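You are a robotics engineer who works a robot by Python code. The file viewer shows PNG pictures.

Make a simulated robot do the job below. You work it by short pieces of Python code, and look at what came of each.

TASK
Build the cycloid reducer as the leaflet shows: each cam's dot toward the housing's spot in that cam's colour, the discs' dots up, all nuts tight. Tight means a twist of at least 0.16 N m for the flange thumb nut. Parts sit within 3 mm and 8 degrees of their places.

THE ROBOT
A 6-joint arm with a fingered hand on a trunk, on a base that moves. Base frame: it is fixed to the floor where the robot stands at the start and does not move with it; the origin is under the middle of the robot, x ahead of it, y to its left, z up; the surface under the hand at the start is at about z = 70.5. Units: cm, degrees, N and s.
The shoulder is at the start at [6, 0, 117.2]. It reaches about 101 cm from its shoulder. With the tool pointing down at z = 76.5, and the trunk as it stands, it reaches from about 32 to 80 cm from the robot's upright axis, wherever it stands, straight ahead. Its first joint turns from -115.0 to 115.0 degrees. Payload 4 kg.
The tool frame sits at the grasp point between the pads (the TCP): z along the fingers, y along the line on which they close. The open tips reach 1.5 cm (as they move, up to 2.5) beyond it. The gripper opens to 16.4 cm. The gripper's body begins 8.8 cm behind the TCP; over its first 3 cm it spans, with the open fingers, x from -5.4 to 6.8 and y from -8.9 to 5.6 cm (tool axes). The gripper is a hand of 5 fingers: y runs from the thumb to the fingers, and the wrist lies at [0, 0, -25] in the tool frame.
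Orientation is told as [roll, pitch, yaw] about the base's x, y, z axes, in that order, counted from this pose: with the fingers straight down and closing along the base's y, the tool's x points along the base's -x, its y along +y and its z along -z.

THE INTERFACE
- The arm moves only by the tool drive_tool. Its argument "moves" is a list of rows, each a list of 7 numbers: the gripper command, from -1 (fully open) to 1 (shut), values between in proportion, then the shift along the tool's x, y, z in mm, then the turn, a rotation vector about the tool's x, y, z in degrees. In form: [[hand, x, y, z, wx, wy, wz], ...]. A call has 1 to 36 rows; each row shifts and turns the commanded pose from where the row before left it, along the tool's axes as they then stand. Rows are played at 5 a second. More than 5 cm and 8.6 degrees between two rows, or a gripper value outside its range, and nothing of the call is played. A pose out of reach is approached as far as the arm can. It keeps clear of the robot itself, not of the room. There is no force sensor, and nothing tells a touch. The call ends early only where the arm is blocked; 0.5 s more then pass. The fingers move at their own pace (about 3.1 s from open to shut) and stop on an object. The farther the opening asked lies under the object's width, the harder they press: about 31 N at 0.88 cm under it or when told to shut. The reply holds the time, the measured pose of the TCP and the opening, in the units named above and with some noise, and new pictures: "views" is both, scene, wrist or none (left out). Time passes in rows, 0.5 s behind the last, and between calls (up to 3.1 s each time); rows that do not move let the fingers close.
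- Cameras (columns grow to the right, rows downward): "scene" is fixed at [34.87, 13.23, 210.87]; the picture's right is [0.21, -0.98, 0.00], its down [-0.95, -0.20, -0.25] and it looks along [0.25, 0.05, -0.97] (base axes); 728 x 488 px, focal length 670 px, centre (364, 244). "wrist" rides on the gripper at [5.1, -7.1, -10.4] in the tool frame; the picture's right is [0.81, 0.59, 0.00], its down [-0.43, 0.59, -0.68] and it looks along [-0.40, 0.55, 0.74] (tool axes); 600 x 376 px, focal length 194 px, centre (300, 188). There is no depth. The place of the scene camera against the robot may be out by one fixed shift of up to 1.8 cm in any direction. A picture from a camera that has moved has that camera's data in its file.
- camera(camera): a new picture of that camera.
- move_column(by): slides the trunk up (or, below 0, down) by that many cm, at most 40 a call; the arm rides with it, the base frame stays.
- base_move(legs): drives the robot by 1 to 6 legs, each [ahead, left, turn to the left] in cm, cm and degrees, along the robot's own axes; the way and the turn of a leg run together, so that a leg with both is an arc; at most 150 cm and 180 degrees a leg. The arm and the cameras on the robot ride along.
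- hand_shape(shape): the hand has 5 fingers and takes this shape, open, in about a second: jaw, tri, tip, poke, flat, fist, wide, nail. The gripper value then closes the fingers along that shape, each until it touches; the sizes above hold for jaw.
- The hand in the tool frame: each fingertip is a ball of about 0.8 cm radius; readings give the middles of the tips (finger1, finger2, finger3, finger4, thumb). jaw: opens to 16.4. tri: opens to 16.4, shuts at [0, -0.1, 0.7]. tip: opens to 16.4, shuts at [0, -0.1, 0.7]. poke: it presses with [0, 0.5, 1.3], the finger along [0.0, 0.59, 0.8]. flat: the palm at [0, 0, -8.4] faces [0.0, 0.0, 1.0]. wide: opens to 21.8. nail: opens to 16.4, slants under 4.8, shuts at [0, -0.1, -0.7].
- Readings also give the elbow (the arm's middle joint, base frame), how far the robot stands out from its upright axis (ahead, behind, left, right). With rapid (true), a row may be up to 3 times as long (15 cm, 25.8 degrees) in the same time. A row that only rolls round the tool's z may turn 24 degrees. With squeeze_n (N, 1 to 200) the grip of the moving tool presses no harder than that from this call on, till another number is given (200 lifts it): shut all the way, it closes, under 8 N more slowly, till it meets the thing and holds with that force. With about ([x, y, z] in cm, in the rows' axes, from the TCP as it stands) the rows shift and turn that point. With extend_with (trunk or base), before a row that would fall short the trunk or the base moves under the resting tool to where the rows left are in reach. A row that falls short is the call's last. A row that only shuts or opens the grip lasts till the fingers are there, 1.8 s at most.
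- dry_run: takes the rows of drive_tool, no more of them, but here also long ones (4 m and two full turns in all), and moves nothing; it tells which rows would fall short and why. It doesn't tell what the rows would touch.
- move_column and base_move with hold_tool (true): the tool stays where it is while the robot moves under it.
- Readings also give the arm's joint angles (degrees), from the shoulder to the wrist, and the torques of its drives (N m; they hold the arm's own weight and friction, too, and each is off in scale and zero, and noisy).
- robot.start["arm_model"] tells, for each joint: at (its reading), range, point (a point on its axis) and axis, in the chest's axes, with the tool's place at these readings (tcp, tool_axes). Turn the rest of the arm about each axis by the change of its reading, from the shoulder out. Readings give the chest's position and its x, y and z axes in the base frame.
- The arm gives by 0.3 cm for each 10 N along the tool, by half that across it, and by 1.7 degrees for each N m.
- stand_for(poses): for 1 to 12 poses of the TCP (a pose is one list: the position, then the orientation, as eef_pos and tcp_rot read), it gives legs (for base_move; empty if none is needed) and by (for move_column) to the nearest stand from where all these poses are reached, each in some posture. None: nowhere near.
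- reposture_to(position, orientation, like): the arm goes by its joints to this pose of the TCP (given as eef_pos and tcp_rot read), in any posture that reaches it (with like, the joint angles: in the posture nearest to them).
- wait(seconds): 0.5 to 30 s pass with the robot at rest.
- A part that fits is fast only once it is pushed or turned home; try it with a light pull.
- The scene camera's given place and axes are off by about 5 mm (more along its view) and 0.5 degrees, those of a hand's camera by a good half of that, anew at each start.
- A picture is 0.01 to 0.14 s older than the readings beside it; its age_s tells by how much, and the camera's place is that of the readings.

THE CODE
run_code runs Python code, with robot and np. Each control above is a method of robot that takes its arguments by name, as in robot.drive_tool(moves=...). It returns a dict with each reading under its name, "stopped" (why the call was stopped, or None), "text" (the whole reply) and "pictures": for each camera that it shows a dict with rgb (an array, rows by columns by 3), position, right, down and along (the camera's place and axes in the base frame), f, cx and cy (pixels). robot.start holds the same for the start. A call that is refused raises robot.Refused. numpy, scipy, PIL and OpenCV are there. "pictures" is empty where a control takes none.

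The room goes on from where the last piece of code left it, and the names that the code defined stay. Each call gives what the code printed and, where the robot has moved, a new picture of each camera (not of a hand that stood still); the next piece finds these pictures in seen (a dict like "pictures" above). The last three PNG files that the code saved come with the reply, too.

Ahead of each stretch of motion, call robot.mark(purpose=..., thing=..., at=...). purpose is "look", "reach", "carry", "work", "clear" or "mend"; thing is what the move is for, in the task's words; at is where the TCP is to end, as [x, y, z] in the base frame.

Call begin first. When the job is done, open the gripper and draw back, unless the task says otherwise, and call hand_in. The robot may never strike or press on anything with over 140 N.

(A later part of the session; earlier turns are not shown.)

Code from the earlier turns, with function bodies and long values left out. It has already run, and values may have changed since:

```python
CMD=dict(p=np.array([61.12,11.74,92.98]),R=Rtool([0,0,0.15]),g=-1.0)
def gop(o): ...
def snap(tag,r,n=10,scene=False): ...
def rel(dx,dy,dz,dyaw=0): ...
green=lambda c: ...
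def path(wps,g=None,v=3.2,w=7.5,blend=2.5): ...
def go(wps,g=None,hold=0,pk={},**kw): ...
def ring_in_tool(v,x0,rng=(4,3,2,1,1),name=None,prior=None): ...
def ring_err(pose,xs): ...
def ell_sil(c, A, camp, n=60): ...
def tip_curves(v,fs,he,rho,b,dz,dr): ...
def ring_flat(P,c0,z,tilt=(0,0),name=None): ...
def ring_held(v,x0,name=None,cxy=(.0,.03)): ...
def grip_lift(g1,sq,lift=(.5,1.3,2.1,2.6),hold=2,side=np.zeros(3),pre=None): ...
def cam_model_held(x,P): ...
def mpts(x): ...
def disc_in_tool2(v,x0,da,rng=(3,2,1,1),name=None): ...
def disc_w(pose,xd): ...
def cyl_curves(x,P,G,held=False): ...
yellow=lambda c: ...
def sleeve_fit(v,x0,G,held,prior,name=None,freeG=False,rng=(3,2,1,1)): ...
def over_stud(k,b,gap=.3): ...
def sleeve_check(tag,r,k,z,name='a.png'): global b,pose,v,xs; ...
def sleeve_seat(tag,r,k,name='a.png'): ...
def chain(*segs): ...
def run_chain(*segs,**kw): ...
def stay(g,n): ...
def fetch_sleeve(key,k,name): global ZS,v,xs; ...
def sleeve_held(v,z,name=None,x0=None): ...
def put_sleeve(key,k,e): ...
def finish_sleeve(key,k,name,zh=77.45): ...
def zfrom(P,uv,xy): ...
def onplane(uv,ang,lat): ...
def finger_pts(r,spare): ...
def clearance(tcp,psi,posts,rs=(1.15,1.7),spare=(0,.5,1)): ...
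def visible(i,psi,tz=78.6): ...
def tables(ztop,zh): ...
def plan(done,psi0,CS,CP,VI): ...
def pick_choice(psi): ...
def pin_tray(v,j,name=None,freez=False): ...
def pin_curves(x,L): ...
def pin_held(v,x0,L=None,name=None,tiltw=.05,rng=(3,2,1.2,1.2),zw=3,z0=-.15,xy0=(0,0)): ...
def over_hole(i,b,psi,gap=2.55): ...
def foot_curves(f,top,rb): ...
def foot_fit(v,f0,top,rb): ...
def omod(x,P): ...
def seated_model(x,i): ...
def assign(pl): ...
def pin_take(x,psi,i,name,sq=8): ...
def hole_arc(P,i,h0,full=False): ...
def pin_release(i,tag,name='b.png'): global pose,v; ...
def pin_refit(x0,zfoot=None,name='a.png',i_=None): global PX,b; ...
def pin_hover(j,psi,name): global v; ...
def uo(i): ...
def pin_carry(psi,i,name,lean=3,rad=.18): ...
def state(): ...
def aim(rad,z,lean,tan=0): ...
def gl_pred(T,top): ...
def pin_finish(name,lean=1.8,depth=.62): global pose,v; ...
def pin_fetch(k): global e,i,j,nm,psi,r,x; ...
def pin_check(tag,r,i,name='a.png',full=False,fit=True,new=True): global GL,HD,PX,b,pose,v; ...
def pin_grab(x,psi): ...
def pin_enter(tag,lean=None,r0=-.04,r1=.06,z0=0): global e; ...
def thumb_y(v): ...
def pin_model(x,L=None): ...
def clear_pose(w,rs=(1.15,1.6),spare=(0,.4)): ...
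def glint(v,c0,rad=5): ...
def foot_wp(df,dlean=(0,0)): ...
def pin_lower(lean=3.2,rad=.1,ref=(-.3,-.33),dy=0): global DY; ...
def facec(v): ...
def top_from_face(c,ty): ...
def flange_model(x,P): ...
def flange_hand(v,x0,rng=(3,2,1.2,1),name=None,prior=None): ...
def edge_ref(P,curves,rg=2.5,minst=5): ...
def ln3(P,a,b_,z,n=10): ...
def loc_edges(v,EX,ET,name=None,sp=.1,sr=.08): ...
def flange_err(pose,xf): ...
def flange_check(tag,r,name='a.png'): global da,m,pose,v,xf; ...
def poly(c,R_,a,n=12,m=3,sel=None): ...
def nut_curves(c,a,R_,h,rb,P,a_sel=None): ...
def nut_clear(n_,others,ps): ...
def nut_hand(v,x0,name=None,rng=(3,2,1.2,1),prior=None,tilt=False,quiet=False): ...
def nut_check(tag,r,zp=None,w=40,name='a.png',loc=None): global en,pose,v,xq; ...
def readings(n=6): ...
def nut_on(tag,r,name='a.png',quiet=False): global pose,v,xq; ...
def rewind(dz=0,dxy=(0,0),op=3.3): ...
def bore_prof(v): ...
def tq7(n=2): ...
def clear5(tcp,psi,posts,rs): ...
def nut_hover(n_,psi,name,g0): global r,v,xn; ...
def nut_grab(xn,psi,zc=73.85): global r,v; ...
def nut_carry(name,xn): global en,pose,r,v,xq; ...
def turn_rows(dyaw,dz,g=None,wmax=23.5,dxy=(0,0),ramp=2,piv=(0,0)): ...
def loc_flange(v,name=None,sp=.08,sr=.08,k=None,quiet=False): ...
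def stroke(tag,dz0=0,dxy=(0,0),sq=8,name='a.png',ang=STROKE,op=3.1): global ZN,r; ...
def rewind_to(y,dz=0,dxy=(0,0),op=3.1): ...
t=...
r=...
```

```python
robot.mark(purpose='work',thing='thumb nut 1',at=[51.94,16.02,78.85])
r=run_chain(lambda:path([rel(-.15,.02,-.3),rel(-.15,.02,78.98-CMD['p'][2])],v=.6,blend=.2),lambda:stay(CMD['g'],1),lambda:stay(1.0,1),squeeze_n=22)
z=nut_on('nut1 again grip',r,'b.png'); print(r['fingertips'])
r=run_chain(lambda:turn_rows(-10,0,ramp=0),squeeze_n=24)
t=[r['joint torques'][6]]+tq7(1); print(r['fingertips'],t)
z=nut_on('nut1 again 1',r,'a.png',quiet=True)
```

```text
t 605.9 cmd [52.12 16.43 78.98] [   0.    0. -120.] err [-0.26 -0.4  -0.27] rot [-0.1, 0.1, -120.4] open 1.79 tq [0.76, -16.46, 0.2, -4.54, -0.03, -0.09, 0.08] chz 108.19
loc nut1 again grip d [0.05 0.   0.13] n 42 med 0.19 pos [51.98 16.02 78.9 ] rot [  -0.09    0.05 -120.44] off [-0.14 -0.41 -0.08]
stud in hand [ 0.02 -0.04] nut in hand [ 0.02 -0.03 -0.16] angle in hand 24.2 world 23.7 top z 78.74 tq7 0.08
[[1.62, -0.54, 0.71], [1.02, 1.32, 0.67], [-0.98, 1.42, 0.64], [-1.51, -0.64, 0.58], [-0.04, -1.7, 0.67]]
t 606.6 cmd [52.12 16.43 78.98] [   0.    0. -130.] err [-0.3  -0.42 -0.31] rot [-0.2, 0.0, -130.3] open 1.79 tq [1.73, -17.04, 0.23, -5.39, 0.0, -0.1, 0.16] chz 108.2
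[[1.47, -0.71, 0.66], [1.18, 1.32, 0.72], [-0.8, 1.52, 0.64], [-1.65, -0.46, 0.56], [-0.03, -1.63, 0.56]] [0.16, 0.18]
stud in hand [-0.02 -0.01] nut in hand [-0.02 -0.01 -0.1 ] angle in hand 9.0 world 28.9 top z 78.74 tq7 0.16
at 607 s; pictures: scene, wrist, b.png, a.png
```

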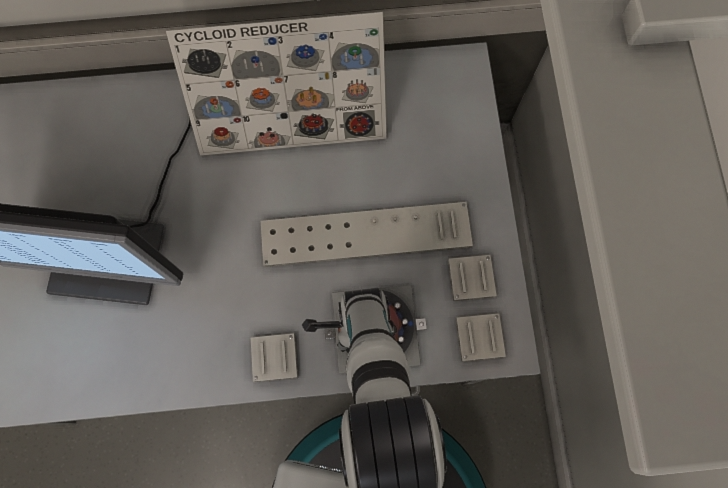

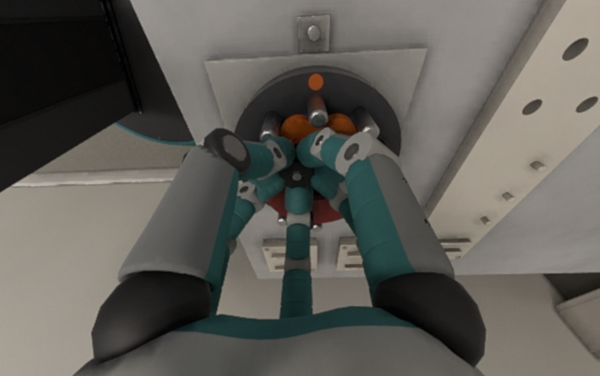

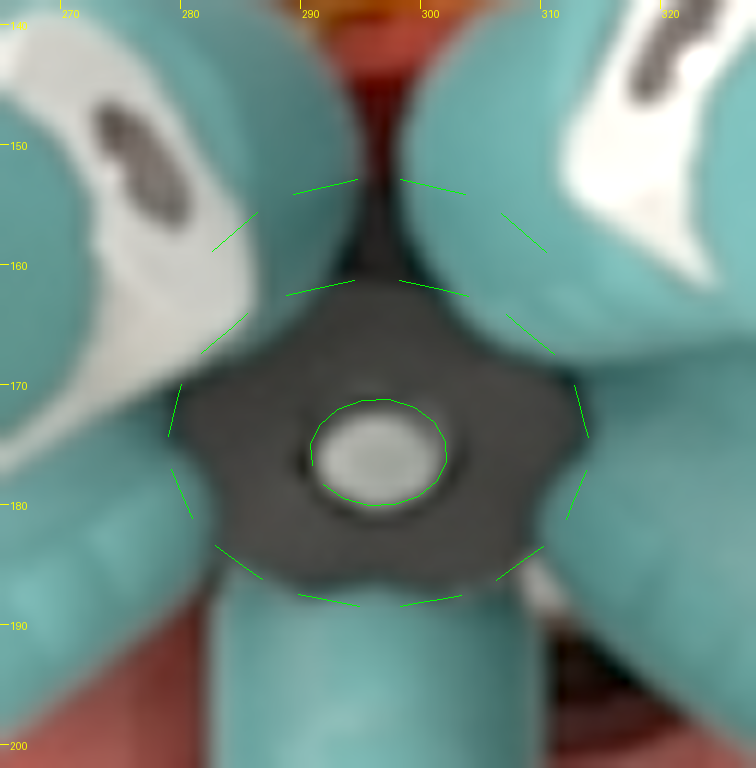

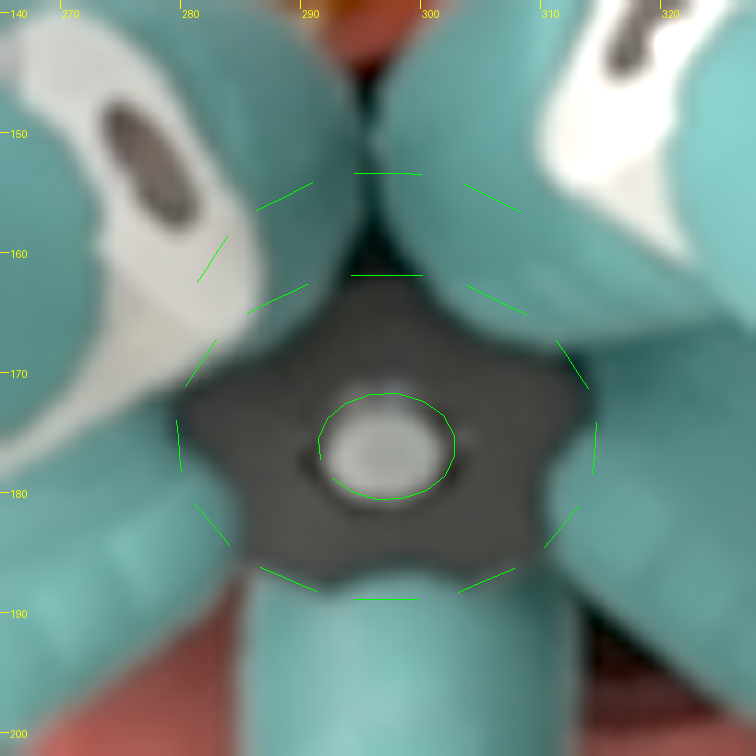

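```python
for i in range(3):
    r=run_chain(lambda:turn_rows(-8,0,ramp=0),squeeze_n=28)
    t=[r['joint torques'][6]]
    if t[0]>.3: t+=tq7(1)
    print(r['fingertips'],t)
    z=nut_on('nut1 again %d'%(i+2),r,'abc'[i]+'.png',quiet=True)
    if np.mean(t)>=.36: break
```

```text
t 608.3 cmd [52.12 16.43 78.98] [   0.    0. -138.] err [-0.31 -0.43 -0.31] rot [-0.3, -0.1, -137.6] open 1.85 tq [3.2, -19.74, -0.05, -7.16, 0.17, -0.41, 0.31] chz 108.19
[[1.44, -0.73, 0.68], [1.2, 1.19, 0.57], [-0.87, 1.46, 0.63], [-1.65, -0.46, 0.56], [-0.07, -1.61, 0.64]] [0.31, 0.42]
stud in hand [ 0.01 -0.02] nut in hand [-0.01 -0.01 -0.1 ] angle in hand 13.7 world 26.1 top z 78.76 tq7 0.31
at 609 s; pictures: scene, wrist, a.png
```

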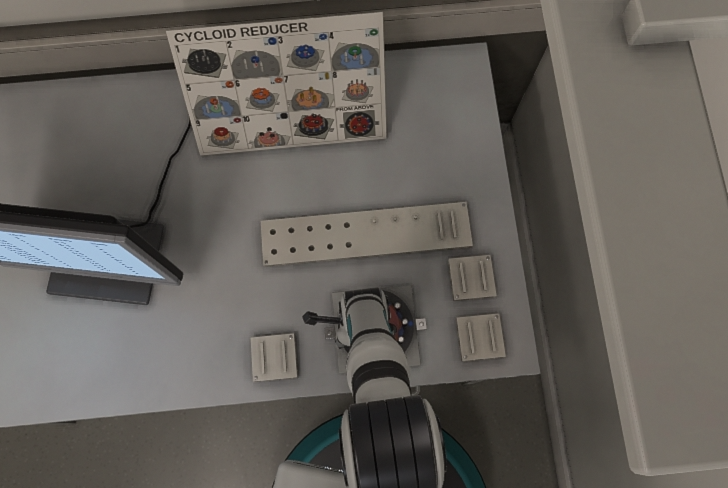

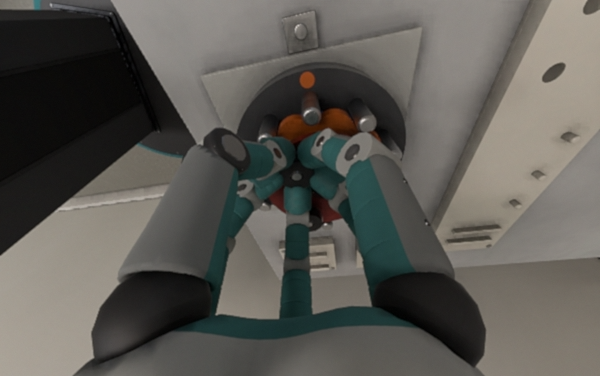

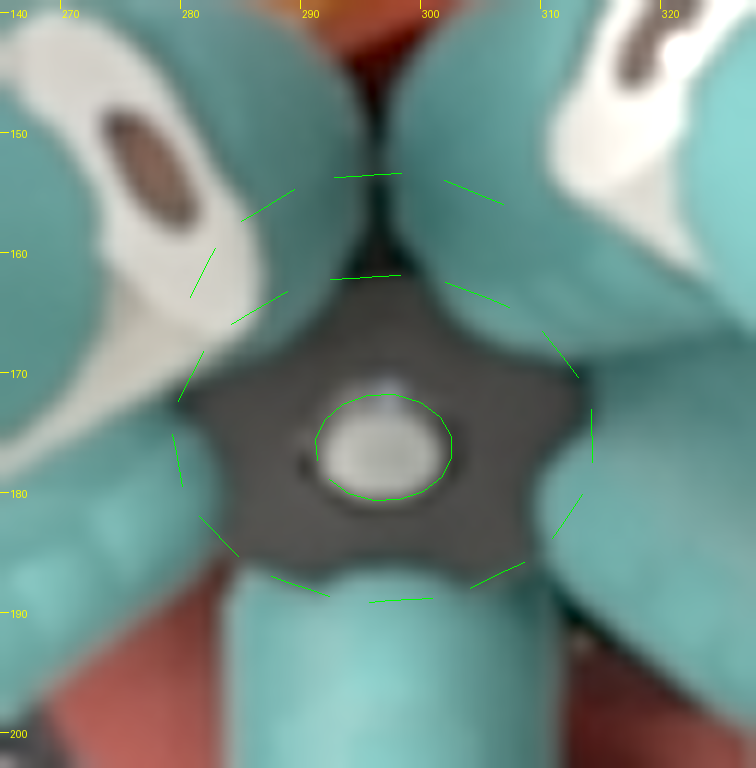

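```python
r=run_chain(lambda:turn_rows(-5,0,ramp=0),squeeze_n=28)
t=[r['joint torques'][6]]+tq7(1); print(r['fingertips'],t)
z=nut_on('nut1 again 3',r,'a.png',quiet=True)
```

```text
t 609.5 cmd [52.12 16.43 78.98] [   0.    0. -143.] err [-0.29 -0.42 -0.3 ] rot [0.0, -0.4, -142.1] open 1.86 tq [2.67, -19.54, -0.02, -6.81, 0.22, -0.32, 0.6] chz 108.19
[[1.49, -0.59, 0.67], [1.14, 1.24, 0.59], [-0.9, 1.48, 0.61], [-1.53, -0.66, 0.57], [-0.07, -1.61, 0.64]] [0.6, 0.64]
stud in hand [-0.04 -0.01] nut in hand [-0.05 -0.01 -0.11] angle in hand 3.7 world 11.7 top z 78.69 tq7 0.6
at 610 s; pictures: scene, wrist, a.png
```

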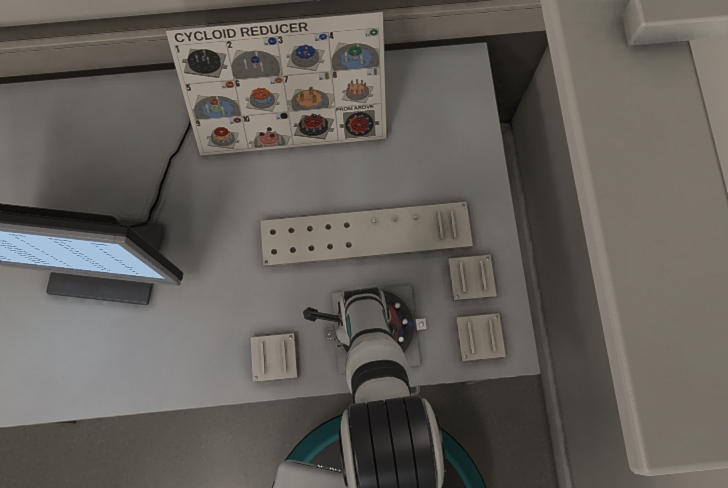

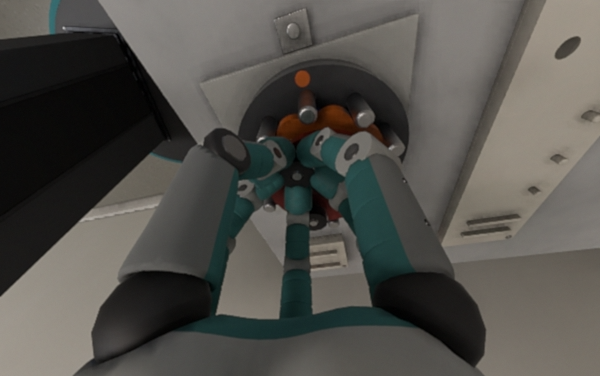

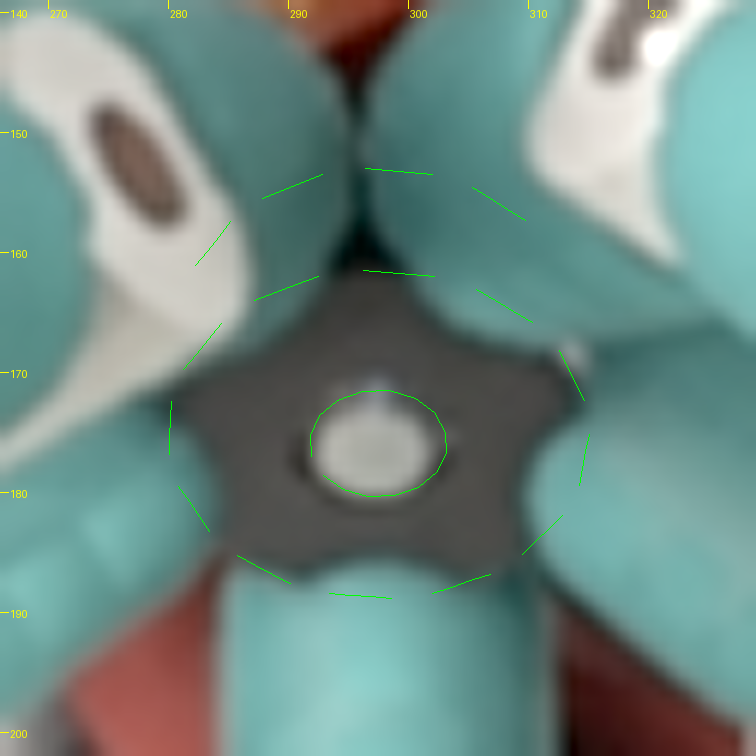

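```python
robot.mark(purpose='clear',thing='thumb nut 1',at=[52,16,93])
r=run_chain(lambda:stay(gop(3.3),1),squeeze_n=12)
print(r['fingertips'])
r=go([rel(0,0,3),rel(0,0,93-CMD['p'][2])],g=lambda p,t:gop(3.3) if p[2]<82.5 else -1.0,hold=2,pk=dict(v=2.0,blend=1.0))
v=snap('final',r); print(r['fingertips'],r['opening'])
```

```text
t 612.0 cmd [52.12 16.43 78.98] [   0.    0. -143.] err [-0.27 -0.43 -0.22] rot [-0.1, -0.4, -143.0] open 3.47 tq [1.79, -16.56, 0.04, -4.92, 0.1, -0.14, 0.04] chz 108.19
[[2.43, -0.79, 0.68], [1.5, 1.86, 0.56], [-1.41, 2.03, 0.75], [-2.31, -0.78, 0.61], [0.03, -2.37, 0.59]]
t 614.8 cmd [52.12 16.43 93.  ] [   0.    0. -143.] err [-0.21 -0.47 -0.04] rot [-0.1, -0.4, -143.0] open 16.28 tq [1.41, -12.16, 0.04, -7.61, 0.05, -0.01, 0.06] chz 108.19
[[8.51, -2.78, 0.61], [5.23, 7.26, 0.76], [-5.37, 7.39, 0.67], [-8.61, -2.77, 0.62], [0.04, -9.03, 0.69]] 16.28
at 615 s; pictures: scene, wrist
```

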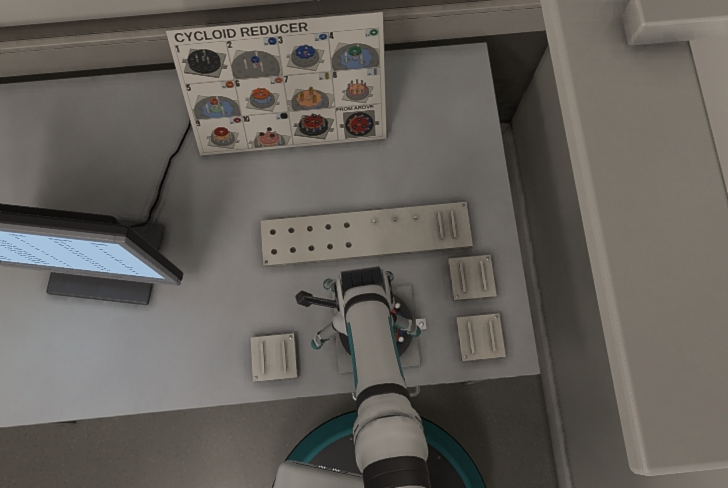

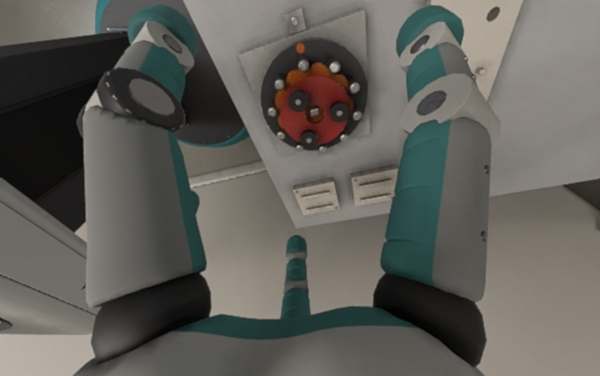

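```python
from PIL import Image
ims=[robot.camera(camera='wrist')['pictures']['wrist']['rgb'].astype(float) for _ in range(6)]
im=np.mean(ims,0)
Image.fromarray(np.clip(im[20:170,235:395]*1.5,0,255).astype(np.uint8)).resize((960,900),Image.BICUBIC).save('a.png')
sc=np.mean([robot.camera(camera='scene')['pictures']['scene']['rgb'].astype(float) for _ in range(6)],0)
Image.fromarray(np.clip(sc[5:165,160:395]*1.4,0,255).astype(np.uint8)).resize((1175,800),Image.BICUBIC).save('b.png')
s0=robot.start['pictures']['scene']['rgb']
Image.fromarray(np.concatenate([s0,sc.astype(np.uint8)],0)).save('c.png')
```

```text
at 615 s; pictures: a.png, b.png, c.png
```

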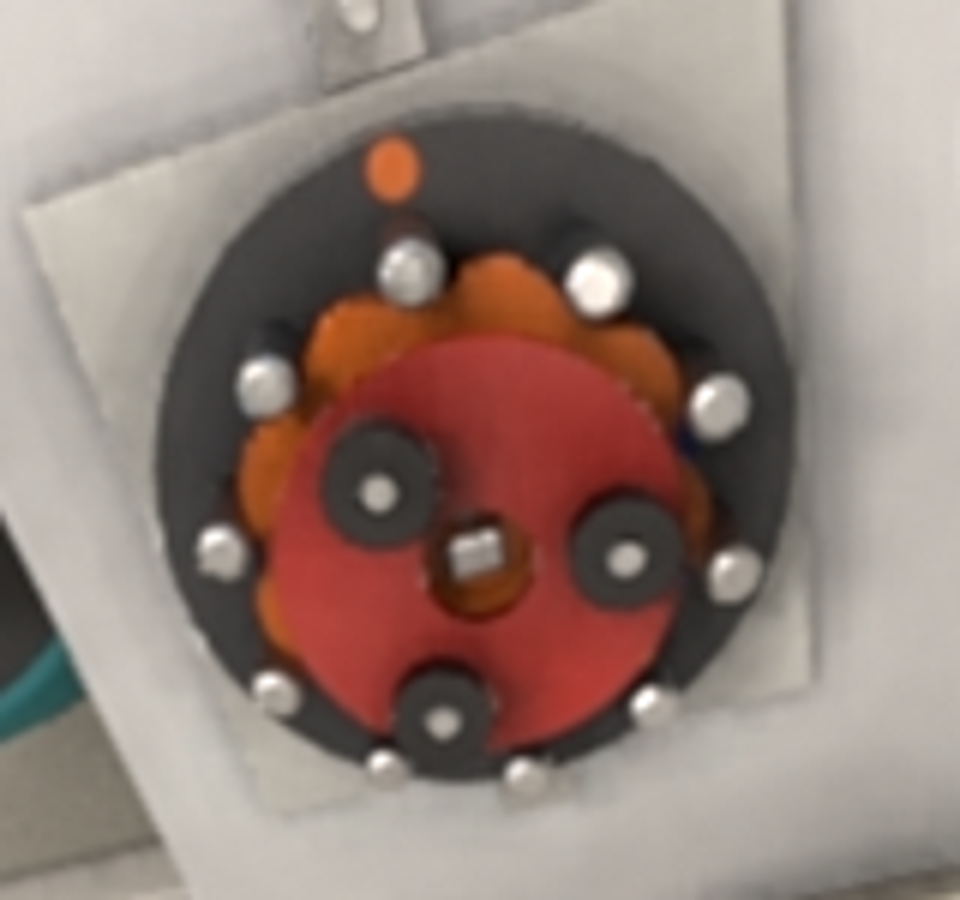

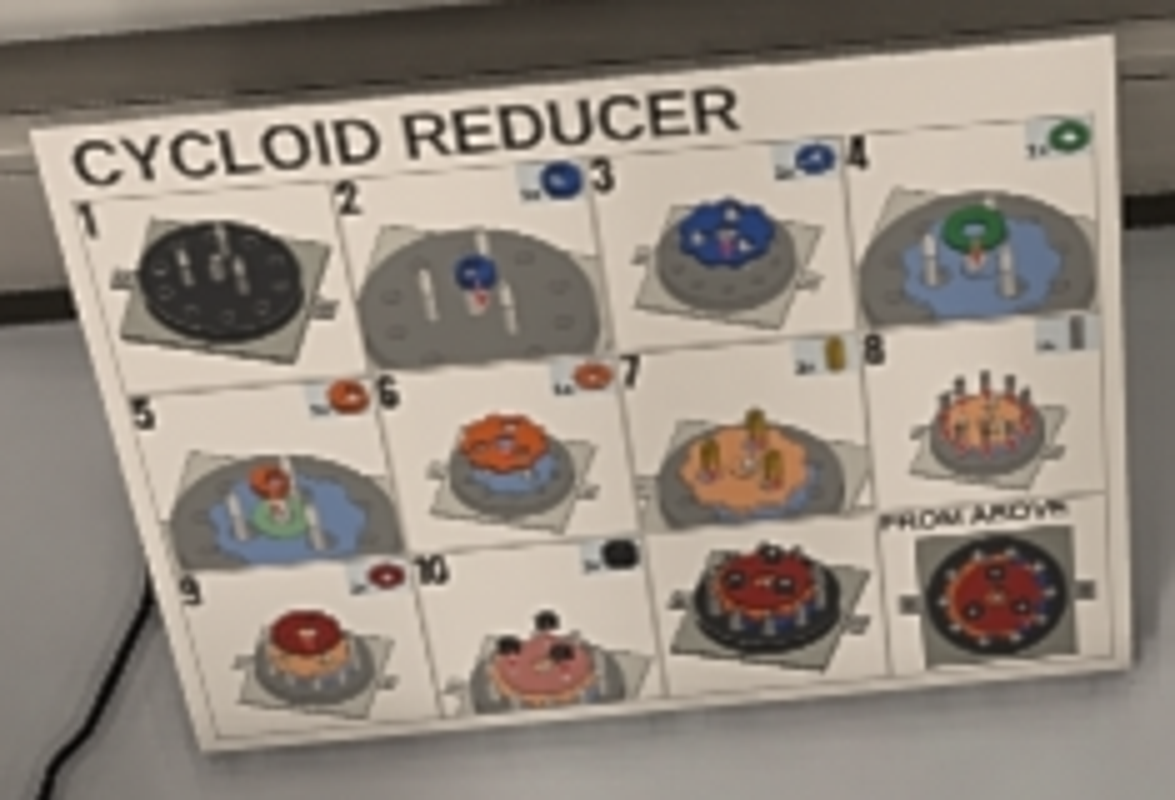

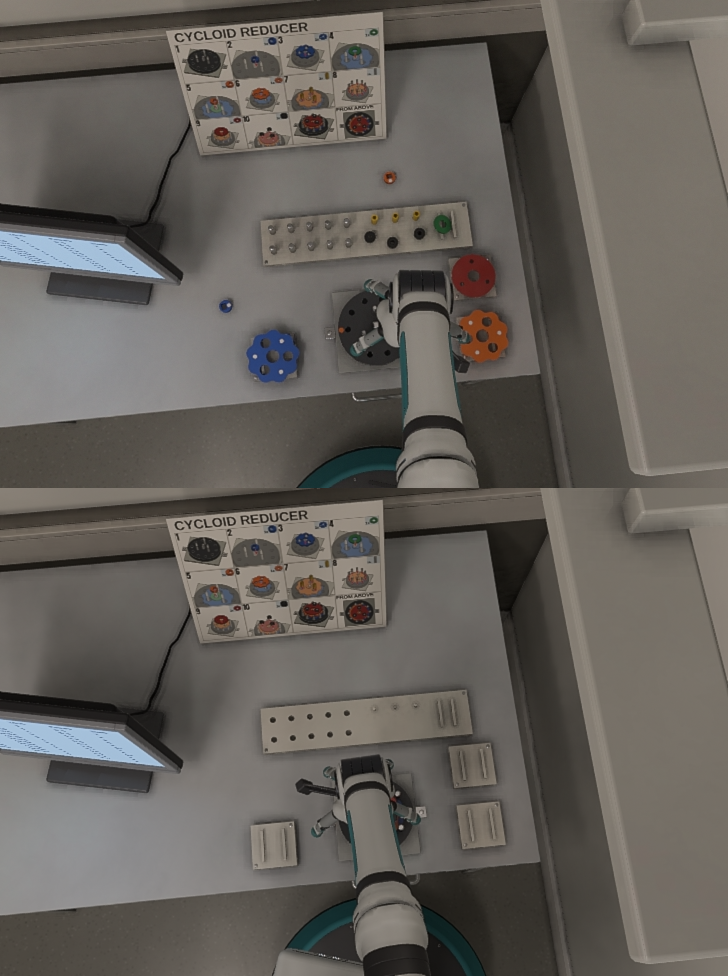

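Request:
hand_in()

```text
Handed in.
```

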